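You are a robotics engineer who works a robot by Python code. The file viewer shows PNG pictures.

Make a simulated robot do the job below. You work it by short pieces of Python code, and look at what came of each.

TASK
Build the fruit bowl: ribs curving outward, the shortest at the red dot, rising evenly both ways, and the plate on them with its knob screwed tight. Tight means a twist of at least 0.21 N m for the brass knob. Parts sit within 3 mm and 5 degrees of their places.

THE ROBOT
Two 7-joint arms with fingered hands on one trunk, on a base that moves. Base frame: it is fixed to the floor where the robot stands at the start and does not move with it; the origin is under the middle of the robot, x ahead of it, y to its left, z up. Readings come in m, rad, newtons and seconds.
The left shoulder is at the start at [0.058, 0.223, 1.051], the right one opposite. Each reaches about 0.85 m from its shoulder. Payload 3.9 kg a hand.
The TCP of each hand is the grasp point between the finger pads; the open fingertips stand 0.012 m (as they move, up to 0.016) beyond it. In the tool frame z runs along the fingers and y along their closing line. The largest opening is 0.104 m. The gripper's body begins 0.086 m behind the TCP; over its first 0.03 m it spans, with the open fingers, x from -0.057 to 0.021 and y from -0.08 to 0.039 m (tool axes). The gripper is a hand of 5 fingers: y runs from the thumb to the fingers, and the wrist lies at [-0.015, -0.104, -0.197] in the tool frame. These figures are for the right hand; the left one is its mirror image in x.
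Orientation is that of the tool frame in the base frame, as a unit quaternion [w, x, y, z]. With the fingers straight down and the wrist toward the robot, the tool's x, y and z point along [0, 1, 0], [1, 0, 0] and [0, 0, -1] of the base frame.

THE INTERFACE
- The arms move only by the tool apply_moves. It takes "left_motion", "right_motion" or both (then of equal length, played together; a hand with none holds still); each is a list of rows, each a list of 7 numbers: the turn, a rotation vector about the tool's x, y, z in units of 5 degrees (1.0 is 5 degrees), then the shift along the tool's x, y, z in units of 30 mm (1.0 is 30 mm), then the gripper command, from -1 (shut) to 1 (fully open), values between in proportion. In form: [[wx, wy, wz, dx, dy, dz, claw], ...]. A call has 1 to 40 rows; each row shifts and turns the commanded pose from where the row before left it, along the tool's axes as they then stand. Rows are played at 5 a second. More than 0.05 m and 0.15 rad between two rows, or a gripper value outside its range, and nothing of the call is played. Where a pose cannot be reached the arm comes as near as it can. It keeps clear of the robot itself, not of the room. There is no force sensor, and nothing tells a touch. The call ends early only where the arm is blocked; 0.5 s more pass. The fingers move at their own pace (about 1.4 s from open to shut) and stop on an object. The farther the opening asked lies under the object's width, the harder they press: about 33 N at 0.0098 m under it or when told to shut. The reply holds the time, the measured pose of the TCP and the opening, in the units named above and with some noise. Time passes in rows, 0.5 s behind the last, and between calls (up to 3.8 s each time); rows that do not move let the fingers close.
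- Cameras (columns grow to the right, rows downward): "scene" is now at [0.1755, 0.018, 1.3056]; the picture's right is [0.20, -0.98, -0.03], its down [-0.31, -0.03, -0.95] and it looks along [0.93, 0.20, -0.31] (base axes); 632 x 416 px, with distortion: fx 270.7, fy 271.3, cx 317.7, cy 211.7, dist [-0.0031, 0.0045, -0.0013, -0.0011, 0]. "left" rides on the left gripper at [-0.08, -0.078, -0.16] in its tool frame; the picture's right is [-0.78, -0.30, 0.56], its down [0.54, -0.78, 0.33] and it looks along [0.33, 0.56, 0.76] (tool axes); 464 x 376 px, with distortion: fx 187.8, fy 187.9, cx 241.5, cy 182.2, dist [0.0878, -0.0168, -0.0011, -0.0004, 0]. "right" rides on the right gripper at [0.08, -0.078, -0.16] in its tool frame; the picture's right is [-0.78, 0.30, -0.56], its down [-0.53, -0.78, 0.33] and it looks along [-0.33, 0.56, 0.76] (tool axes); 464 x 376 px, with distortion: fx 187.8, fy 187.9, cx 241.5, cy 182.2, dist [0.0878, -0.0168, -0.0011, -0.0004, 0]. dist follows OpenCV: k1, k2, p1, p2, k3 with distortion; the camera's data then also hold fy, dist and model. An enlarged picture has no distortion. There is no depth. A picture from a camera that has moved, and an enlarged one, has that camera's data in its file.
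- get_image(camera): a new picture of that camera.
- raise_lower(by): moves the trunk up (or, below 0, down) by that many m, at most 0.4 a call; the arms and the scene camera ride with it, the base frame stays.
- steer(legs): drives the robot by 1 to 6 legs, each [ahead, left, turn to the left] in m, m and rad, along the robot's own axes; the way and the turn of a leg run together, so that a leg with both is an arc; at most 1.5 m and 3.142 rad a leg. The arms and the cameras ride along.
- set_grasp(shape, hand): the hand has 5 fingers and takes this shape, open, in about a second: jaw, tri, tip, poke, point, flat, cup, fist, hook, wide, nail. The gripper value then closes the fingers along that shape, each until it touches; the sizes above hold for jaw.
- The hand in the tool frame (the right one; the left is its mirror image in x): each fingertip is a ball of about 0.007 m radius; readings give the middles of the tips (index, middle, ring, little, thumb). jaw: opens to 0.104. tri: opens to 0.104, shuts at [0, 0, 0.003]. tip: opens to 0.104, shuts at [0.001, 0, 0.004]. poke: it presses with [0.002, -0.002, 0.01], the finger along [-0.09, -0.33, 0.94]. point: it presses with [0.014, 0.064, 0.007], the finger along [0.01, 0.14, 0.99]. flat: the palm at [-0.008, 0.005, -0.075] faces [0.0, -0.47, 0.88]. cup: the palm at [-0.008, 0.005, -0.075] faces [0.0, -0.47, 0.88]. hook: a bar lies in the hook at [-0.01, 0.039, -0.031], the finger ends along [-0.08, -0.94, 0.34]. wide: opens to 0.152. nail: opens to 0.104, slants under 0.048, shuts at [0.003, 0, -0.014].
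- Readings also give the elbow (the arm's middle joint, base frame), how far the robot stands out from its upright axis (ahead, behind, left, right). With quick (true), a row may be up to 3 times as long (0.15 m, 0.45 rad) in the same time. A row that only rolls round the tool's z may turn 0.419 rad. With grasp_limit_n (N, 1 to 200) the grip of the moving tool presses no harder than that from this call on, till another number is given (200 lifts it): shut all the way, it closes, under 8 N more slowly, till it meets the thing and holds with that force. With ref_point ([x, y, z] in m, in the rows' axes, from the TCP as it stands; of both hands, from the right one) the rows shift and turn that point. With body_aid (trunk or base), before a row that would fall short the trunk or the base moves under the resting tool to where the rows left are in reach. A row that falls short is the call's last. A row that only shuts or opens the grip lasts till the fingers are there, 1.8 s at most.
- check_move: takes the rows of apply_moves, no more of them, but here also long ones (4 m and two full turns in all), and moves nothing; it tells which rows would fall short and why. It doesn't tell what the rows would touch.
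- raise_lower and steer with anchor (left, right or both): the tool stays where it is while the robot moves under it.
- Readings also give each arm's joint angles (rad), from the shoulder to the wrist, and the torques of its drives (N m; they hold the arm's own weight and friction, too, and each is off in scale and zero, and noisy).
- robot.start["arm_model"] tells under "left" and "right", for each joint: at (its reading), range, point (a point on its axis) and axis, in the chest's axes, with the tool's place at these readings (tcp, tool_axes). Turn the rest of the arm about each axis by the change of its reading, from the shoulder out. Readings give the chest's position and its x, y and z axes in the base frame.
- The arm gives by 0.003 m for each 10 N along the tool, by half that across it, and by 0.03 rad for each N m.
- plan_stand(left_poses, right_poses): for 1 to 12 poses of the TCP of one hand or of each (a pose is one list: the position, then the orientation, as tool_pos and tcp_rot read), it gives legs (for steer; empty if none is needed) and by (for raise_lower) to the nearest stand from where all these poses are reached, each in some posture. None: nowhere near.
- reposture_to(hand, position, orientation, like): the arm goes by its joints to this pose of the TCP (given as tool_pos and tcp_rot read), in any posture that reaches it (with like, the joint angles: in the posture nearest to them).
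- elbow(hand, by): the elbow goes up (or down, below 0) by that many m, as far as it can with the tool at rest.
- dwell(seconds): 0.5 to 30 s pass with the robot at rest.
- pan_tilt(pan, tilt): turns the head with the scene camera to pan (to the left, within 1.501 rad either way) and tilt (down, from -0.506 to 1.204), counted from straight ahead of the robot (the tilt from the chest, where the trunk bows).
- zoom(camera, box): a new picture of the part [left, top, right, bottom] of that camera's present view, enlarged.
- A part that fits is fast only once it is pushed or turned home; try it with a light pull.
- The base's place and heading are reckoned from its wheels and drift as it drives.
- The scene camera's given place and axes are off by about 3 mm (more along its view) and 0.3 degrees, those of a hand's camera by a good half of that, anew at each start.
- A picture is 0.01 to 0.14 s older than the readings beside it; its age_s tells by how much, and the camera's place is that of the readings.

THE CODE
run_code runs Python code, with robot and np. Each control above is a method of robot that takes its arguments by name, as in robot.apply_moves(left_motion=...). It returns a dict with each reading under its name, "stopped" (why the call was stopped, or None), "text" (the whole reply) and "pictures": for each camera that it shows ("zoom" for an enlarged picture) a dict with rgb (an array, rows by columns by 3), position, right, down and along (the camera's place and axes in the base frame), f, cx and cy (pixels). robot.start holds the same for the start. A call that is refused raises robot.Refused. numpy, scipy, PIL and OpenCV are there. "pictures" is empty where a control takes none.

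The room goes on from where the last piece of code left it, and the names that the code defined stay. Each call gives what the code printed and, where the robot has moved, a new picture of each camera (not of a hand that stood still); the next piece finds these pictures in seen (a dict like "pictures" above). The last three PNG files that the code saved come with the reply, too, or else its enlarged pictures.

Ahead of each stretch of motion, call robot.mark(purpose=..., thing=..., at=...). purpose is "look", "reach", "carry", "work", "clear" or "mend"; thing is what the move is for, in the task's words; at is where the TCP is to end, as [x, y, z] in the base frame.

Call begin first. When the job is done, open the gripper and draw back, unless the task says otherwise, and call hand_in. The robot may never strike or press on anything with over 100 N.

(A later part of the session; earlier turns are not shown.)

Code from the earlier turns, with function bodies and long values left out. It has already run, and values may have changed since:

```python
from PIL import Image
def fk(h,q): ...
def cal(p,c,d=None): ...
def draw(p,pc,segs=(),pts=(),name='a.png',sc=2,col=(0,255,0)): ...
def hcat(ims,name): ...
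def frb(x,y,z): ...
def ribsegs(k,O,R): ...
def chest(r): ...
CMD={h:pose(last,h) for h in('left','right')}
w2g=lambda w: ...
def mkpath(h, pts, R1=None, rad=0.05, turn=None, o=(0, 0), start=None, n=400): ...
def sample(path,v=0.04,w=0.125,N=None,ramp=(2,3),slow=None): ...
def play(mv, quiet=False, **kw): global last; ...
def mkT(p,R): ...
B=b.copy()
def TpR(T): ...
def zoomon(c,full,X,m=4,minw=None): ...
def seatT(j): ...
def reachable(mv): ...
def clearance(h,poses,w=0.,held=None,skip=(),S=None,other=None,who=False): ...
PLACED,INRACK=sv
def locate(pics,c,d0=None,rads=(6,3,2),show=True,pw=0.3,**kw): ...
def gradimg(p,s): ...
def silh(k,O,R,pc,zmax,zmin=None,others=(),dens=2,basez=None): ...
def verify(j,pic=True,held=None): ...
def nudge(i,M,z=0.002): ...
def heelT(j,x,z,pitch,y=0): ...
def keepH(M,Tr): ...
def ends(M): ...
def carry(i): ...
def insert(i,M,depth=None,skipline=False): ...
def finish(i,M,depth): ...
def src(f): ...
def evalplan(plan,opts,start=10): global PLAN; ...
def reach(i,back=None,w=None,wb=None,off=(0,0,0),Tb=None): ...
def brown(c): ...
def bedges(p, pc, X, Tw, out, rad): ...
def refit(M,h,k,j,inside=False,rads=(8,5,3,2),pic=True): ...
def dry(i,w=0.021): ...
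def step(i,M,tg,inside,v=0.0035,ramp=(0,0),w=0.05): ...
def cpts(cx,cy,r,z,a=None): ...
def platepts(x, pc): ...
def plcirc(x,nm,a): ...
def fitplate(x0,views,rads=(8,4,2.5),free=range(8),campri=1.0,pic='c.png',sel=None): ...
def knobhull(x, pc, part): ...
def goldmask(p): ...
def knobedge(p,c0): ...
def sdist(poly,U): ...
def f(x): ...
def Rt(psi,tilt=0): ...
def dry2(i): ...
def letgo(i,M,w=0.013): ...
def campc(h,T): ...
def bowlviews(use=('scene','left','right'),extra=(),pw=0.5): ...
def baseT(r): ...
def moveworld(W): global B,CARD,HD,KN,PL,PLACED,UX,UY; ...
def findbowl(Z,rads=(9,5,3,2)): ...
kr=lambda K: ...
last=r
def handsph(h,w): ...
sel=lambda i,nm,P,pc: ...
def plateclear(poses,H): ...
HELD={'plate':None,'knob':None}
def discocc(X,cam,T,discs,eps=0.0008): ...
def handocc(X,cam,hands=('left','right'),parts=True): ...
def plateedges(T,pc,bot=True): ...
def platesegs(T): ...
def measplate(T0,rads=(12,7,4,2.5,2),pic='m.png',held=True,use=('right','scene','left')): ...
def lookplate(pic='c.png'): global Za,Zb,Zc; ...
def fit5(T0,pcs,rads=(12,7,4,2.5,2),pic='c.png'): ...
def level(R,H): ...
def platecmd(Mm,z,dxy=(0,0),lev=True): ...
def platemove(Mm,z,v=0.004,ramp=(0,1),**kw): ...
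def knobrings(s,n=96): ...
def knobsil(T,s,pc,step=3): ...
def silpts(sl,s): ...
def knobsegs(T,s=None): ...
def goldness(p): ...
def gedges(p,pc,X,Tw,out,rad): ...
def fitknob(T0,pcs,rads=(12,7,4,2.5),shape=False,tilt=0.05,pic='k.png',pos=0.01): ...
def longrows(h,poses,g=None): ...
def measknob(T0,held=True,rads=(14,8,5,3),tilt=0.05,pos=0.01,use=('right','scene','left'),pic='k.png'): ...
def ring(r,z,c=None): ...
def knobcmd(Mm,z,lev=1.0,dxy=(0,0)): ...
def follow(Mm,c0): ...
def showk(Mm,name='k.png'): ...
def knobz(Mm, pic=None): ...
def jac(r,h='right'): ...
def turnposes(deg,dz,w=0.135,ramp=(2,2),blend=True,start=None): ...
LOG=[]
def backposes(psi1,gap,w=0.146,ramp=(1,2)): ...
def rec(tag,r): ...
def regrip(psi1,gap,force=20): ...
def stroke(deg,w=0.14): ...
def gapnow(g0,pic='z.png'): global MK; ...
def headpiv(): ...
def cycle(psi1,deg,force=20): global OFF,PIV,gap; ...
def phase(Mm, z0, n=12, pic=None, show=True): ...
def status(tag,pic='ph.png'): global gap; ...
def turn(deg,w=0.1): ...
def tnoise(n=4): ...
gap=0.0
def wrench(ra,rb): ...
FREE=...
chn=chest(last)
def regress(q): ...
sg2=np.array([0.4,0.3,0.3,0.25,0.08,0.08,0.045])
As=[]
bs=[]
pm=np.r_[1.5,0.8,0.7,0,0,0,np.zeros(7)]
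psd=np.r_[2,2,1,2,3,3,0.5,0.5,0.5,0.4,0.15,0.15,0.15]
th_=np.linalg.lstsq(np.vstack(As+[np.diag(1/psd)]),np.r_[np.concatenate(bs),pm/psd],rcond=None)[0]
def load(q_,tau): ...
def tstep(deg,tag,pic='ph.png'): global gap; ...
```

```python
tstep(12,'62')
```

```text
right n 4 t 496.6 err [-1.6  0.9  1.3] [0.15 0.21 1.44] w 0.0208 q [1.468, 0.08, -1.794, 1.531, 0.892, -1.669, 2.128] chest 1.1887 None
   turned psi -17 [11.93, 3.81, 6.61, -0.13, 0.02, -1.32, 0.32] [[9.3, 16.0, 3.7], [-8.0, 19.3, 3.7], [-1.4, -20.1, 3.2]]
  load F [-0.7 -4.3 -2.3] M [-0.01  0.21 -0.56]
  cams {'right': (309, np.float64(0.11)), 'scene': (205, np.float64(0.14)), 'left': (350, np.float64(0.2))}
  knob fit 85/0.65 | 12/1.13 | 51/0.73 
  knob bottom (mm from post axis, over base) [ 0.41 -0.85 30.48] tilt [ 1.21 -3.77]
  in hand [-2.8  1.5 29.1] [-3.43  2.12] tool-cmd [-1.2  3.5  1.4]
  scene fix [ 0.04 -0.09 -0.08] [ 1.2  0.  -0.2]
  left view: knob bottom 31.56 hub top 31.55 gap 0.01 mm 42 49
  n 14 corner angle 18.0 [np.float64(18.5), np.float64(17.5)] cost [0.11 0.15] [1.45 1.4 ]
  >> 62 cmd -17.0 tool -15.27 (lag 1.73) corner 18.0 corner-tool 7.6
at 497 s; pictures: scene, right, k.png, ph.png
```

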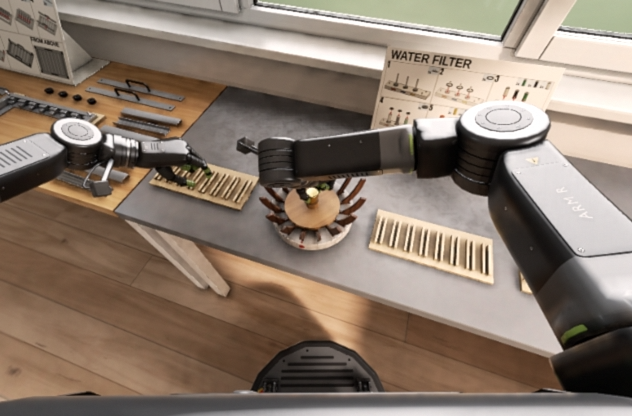

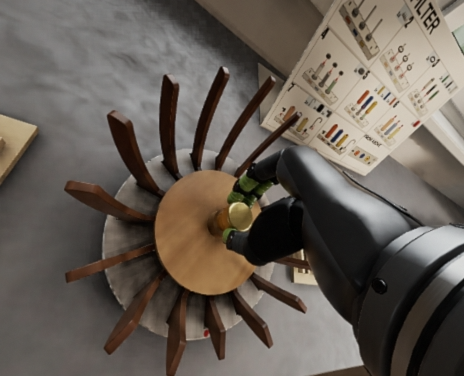

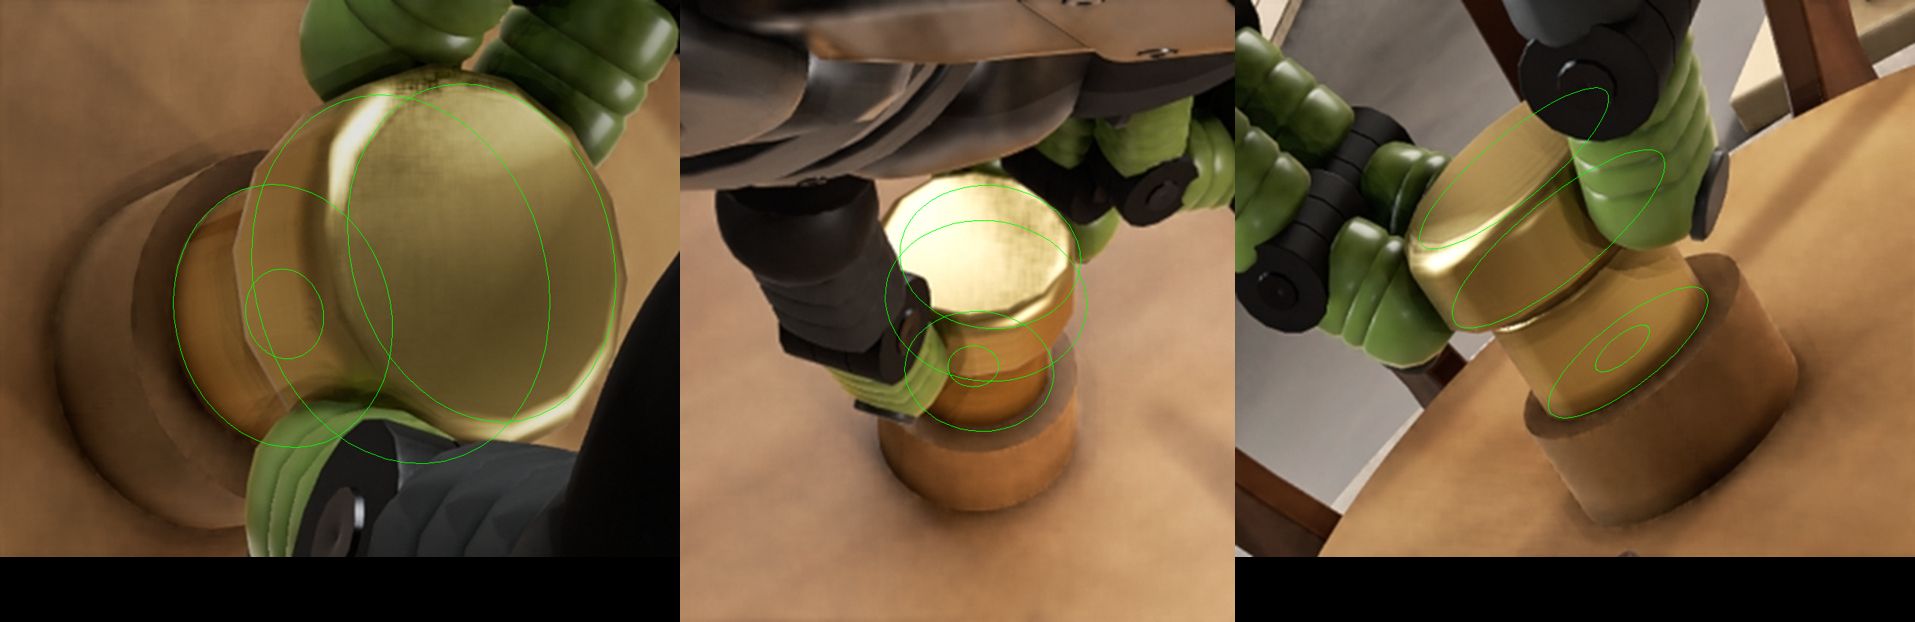

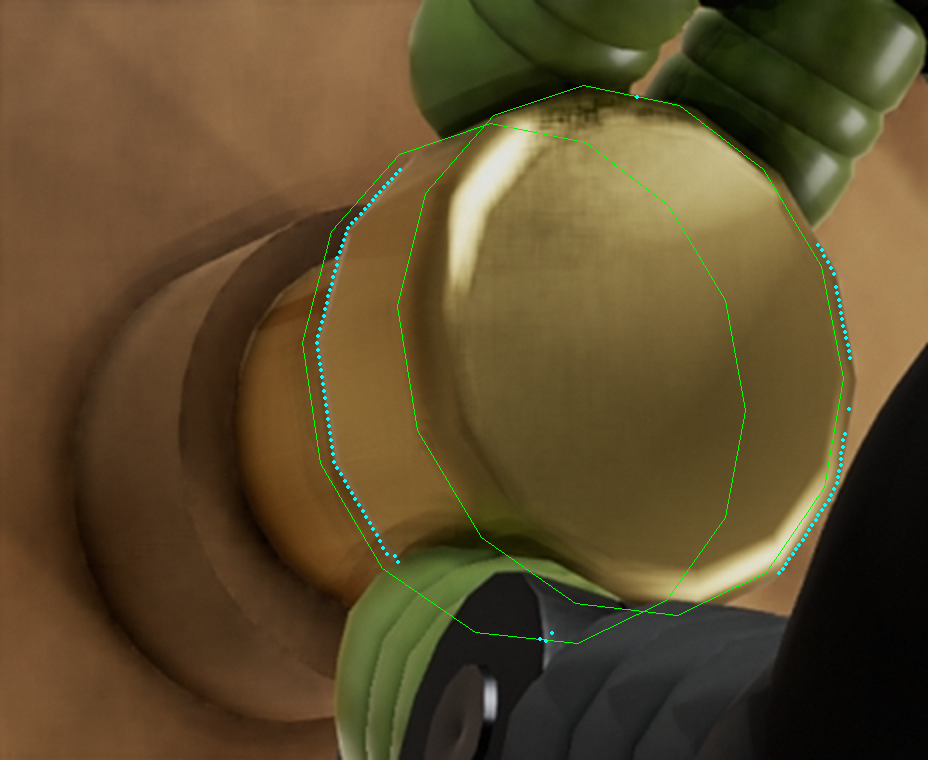

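```python
robot.mark(purpose="clear",thing="knob",at=[float(v) for v in CMD['right'][0]])
ra=last;r=play({'right':([CMD['right']],w2g(0.05))});rec('opened',r);wrench(r,ra);print(load(r['right_joint angles'],r['right_joint torques'])[0].round(2));gap=0.0;status('opened')
```

```text
right n 1 t 498.3 err [-1.4  1.5  0.4] [-0.05  0.1   0.42] w 0.05 q [1.464, 0.077, -1.792, 1.525, 0.895, -1.679, 2.138] chest 1.1891 None
   opened psi -17 [13.25, 0.95, 8.55, 1.13, -0.98, -0.22, 0.08] [[8.7, 32.2, 3.4], [-7.6, 32.4, 3.9], [0.0, -32.9, 2.7]]
  change of load: force [-0.4 -4.7 -2.4] moment [ 0.06  0.42 -0.61] misfit [-1.5  0.1  0.8  0.8 -1.1 -0.6  0.2]
[ 0.37  0.53  0.48 -0.07 -0.03  0.02]
  cams {'right': (304, np.float64(0.12)), 'scene': (206, np.float64(0.14)), 'left': (341, np.float64(0.2))}
  knob fit 167/0.69 | 27/1.47 | 59/1.14 
  knob bottom (mm from post axis, over base) [-0.23 -0.04 32.83] tilt [ 0.13 -0.6 ]
  in hand [-0.1  0.3 25.8] [-0.77  0.25] tool-cmd [-1.9  1.6  0.4]
  scene fix [ 0.05 -0.07 -0.01] [ 0.8  0.2 -0.3]
  left view: knob bottom 31.59 hub top 31.60 gap -0.02 mm 43 49
  n 14 corner angle 17.5 [np.float64(17.5), np.float64(17.5)] cost [0.15 0.05] [1.45 1.49]
  >> opened cmd -17.0 tool -16.64 (lag 0.36) corner 17.5 corner-tool 8.5
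at 498 s; pictures: scene, right, k.png, ph.png
```

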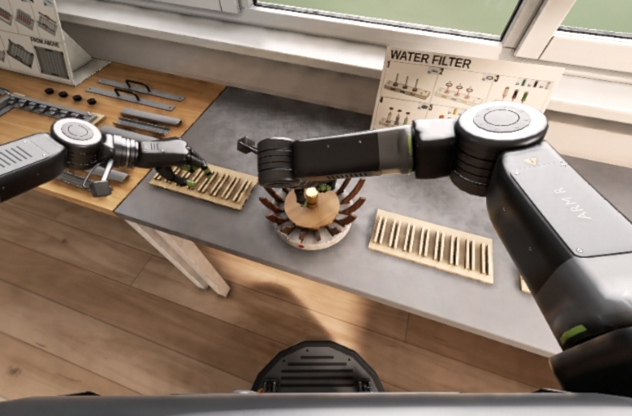

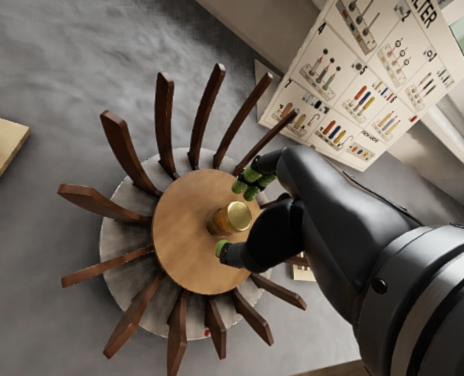

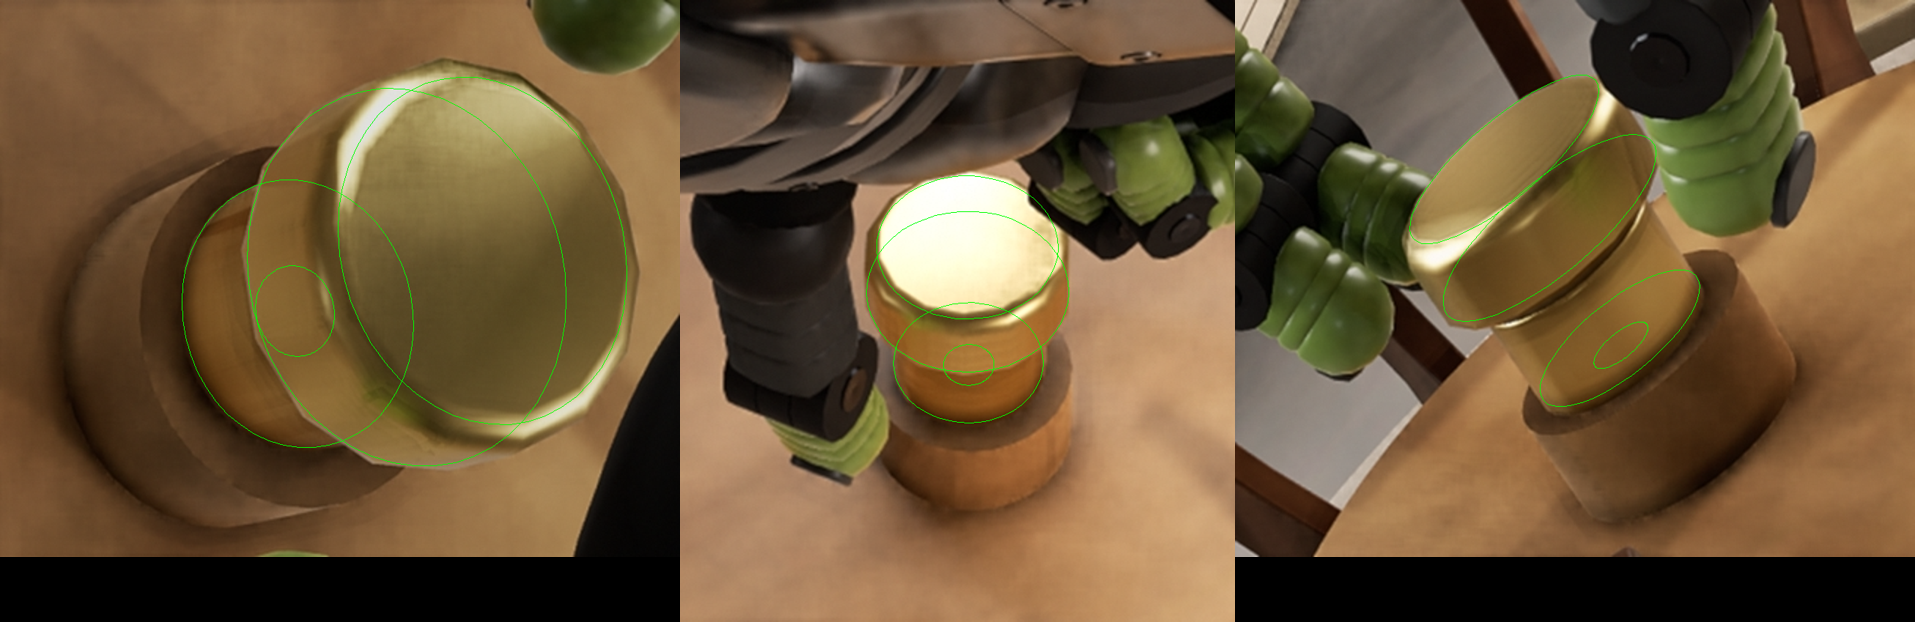

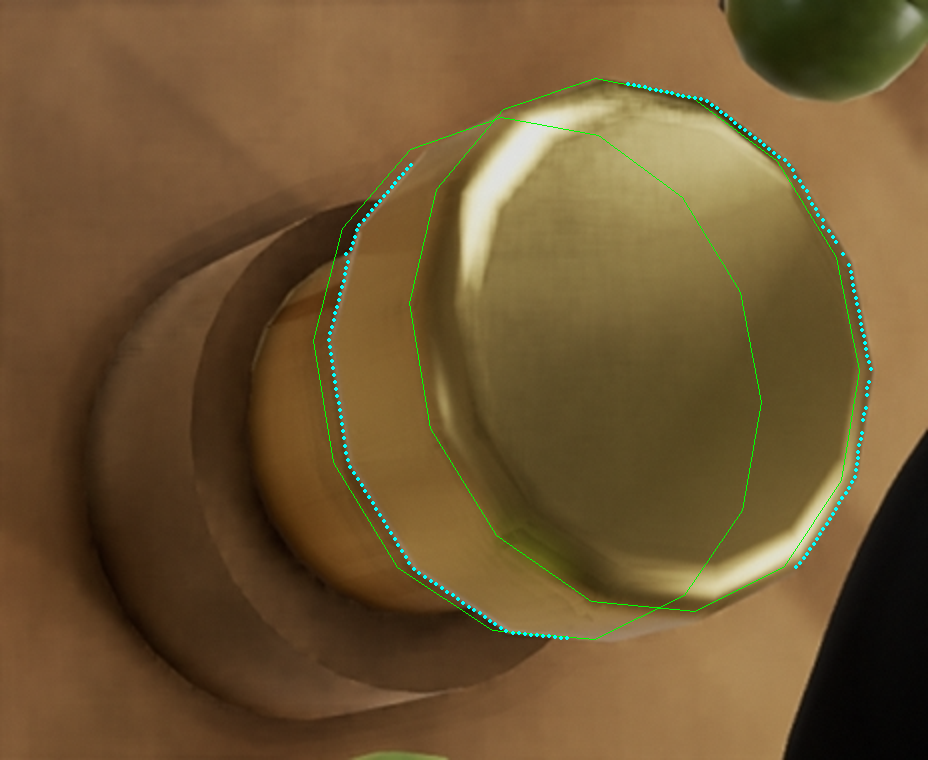

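```python
p0,R0=CMD['right'];pe=frb(-0.03,-0.31,0.985);pl,Rl=CMD['left'];dl=pl-np.r_[B[:2],pl[2]];dl/=np.linalg.norm(dl)
paths={'right':mkpath('right',[np.r_[p0[:2],0.985],pe],Rt(45),rad=0.06,o=(0.04,0)),'left':mkpath('left',[pl+0.05*dl+[0,0,0.05]])}
N=len(sample(paths['right'],v=0.038,ramp=(3,4)));psr=sample(paths['right'],N=N,ramp=(3,4));psl=sample(paths['left'],N=N,ramp=(3,4))
gr=[w2g(0.05) if p[2]<0.94 else 1.0 for p,_ in psr];mv={'right':(psr,gr),'left':(psl,1.0)}
cl=np.array([clearance('right',[q_],0.05 if g_<1 else 0.104)[0][0] for q_,g_ in zip(psr,gr)]);print(cl,clearance('left',psl,0.104));assert cl.min()>12;reachable(mv)
robot.mark(purpose="clear",thing="fruit bowl",at=[float(v) for v in pe]);r=play(mv)
HELD['knob']=mkT(np.r_[B[:2],B[2]+0.0317],np.eye(3));MP=measplate(mkT(np.r_[B[:2],B[2]+0.0078],np.eye(3)),rads=(5,4,2.5,2),held=False,use=('scene','left','right'),pic=None)
pcs=[(g[1][0],cal(g[1][0],g[0],g[2])) for g in MP['G']]
hcat([Image.fromarray(p['rgb']) for p,pc in pcs],'a.png')
hcat([draw(p,pc,[s for j in PLACED for s in ribsegs(abs(j),*TpR(seatT(j)))[:1]]+platesegs(MP['T'])[:1],name=None,sc=1) for p,pc in pcs],'b.png')
```

```text
[ 24  36  59  59  73  72  74  75  81  93 107 122 137 147 153] (array([ 79,  82,  86,  92,  97, 103, 108, 114, 120, 125, 127, 128, 130,
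       130, 131]), array([], dtype=int64), 53)
right n 15 t 502.7 err [ 2.7  1.6 -0.9] [-0.   -0.    0.37] w 0.0983 q [1.716, 1.496, -1.719, 2.379, 1.246, -0.96, 0.525] chest 1.1892 None
left n 15 t 502.7 err [-0.9  2.4 -2. ] [-0.19  0.47 -0.2 ] w 0.1035 q [1.405, 1.152, -1.588, 1.318, 2.515, -0.969, -1.468] chest 1.1892 None
  scene n 656 med 0.18 [0.15 0.19 0.28] [-0.4 -0.6  4.8]
  left n 547 med 0.25 [ 0.28 -0.06  0.11] [-0.5  2.2  0.5]
  right n 453 med 0.22 [ 0.05 -0.06  0.02] [-0.2  1.6  1.8]
  fit 211/0.11 | 188/0.15 | 253/0.14 | hole mouth (mm from post axis, over base) [-0.5  -0.42  7.75] tilt [-0.07 -0.02]
at 503 s; pictures: scene, right, left, a.png, b.png
```

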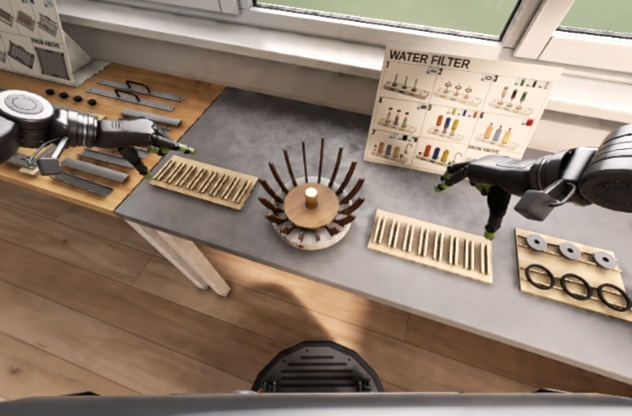

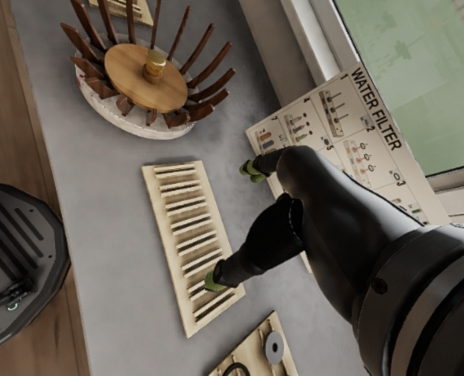

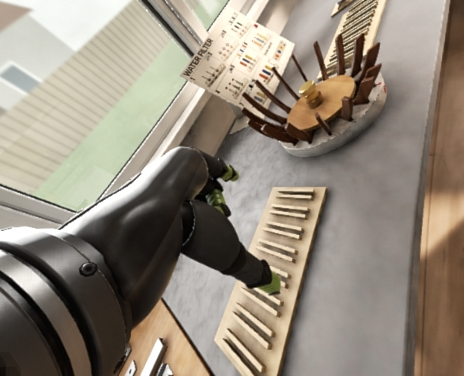

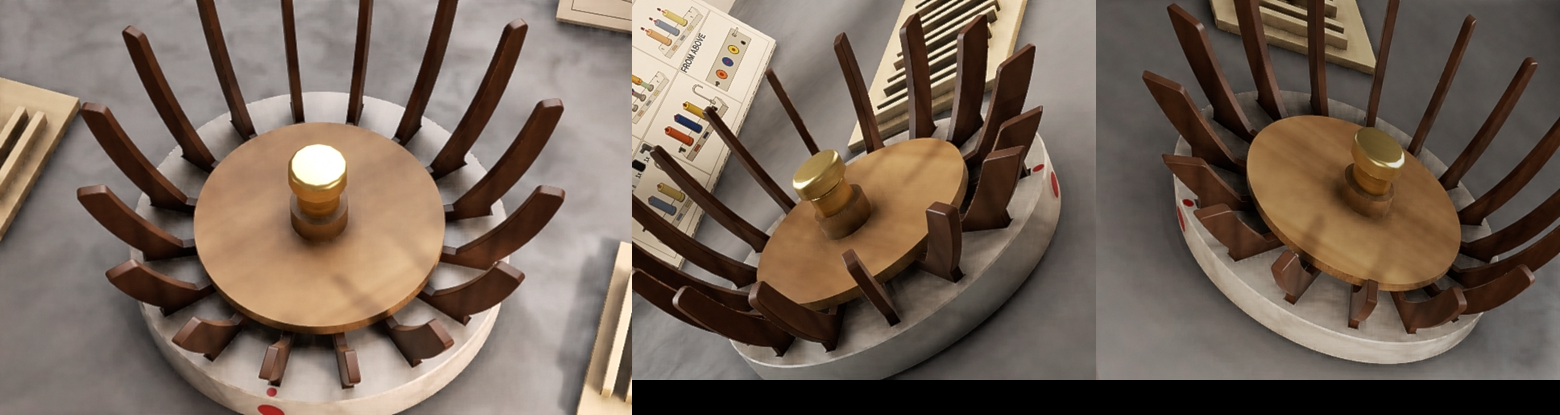

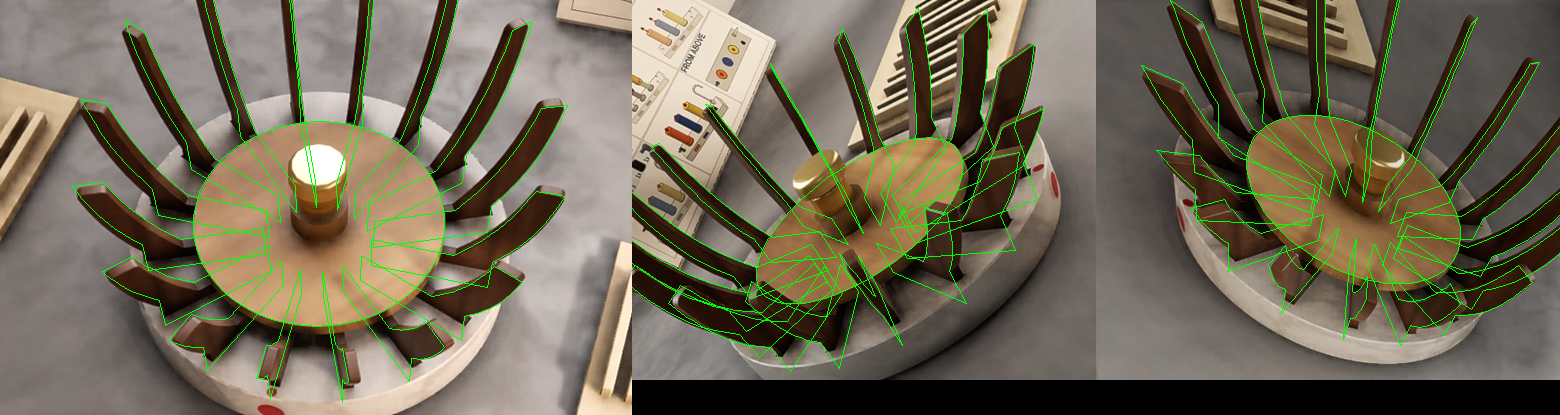

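```python
fs=robot.get_image(camera='scene')['pictures']['scene'];X=np.vstack([s for j in PLACED for s in ribsegs(abs(j),*TpR(seatT(j)))]+[ring(.11,B[2]-0.026)])
Z=zoomon('scene',fs,X,4);d=locate([Z],'scene',pw=0.6);pc=cal(Z,'scene',d)
tips=[s[s[:,2]>B[2]+0.012] for j in PLACED for s in ribsegs(abs(j),*TpR(seatT(j)))]
im=draw(Z,pc,tips,name=None,sc=2);hcat([Image.fromarray(Z['rgb']).resize(im.size,Image.BICUBIC).crop((170,0,1100,830)),im.crop((170,0,1100,830))],'a.png')
```

```text
scene n 443 med 0.15 [0.17 0.21 0.29] [-0.4 -0.3  3.8]
at 503 s; pictures: a.png
```

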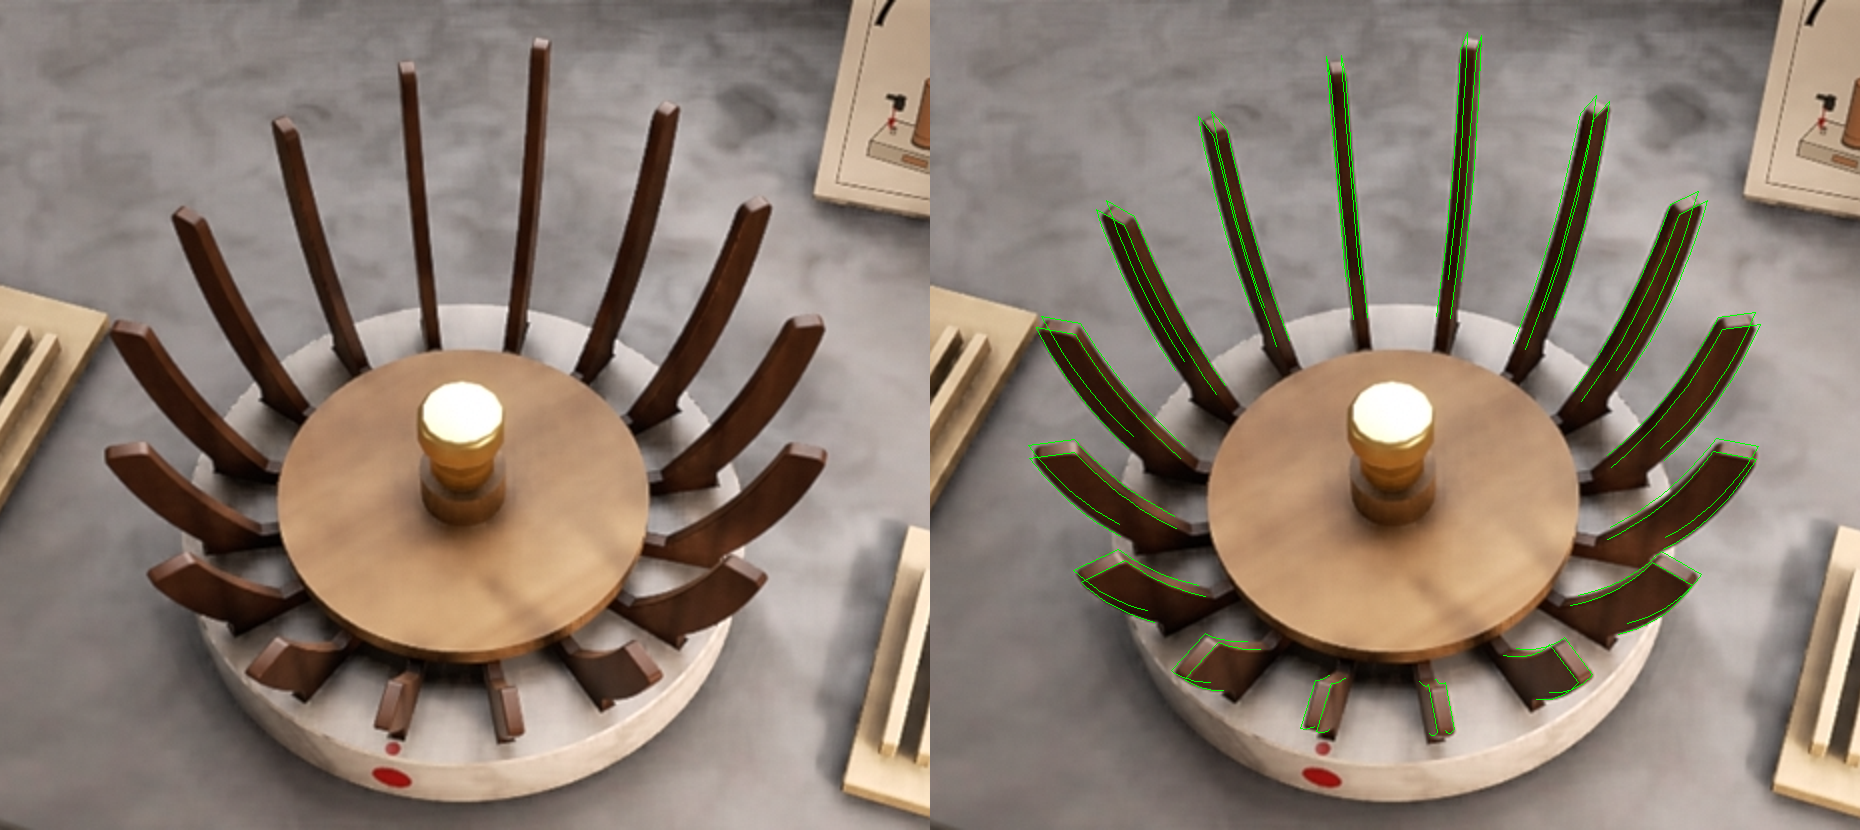

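Request:
hand_in()

```text
Handed in.
```

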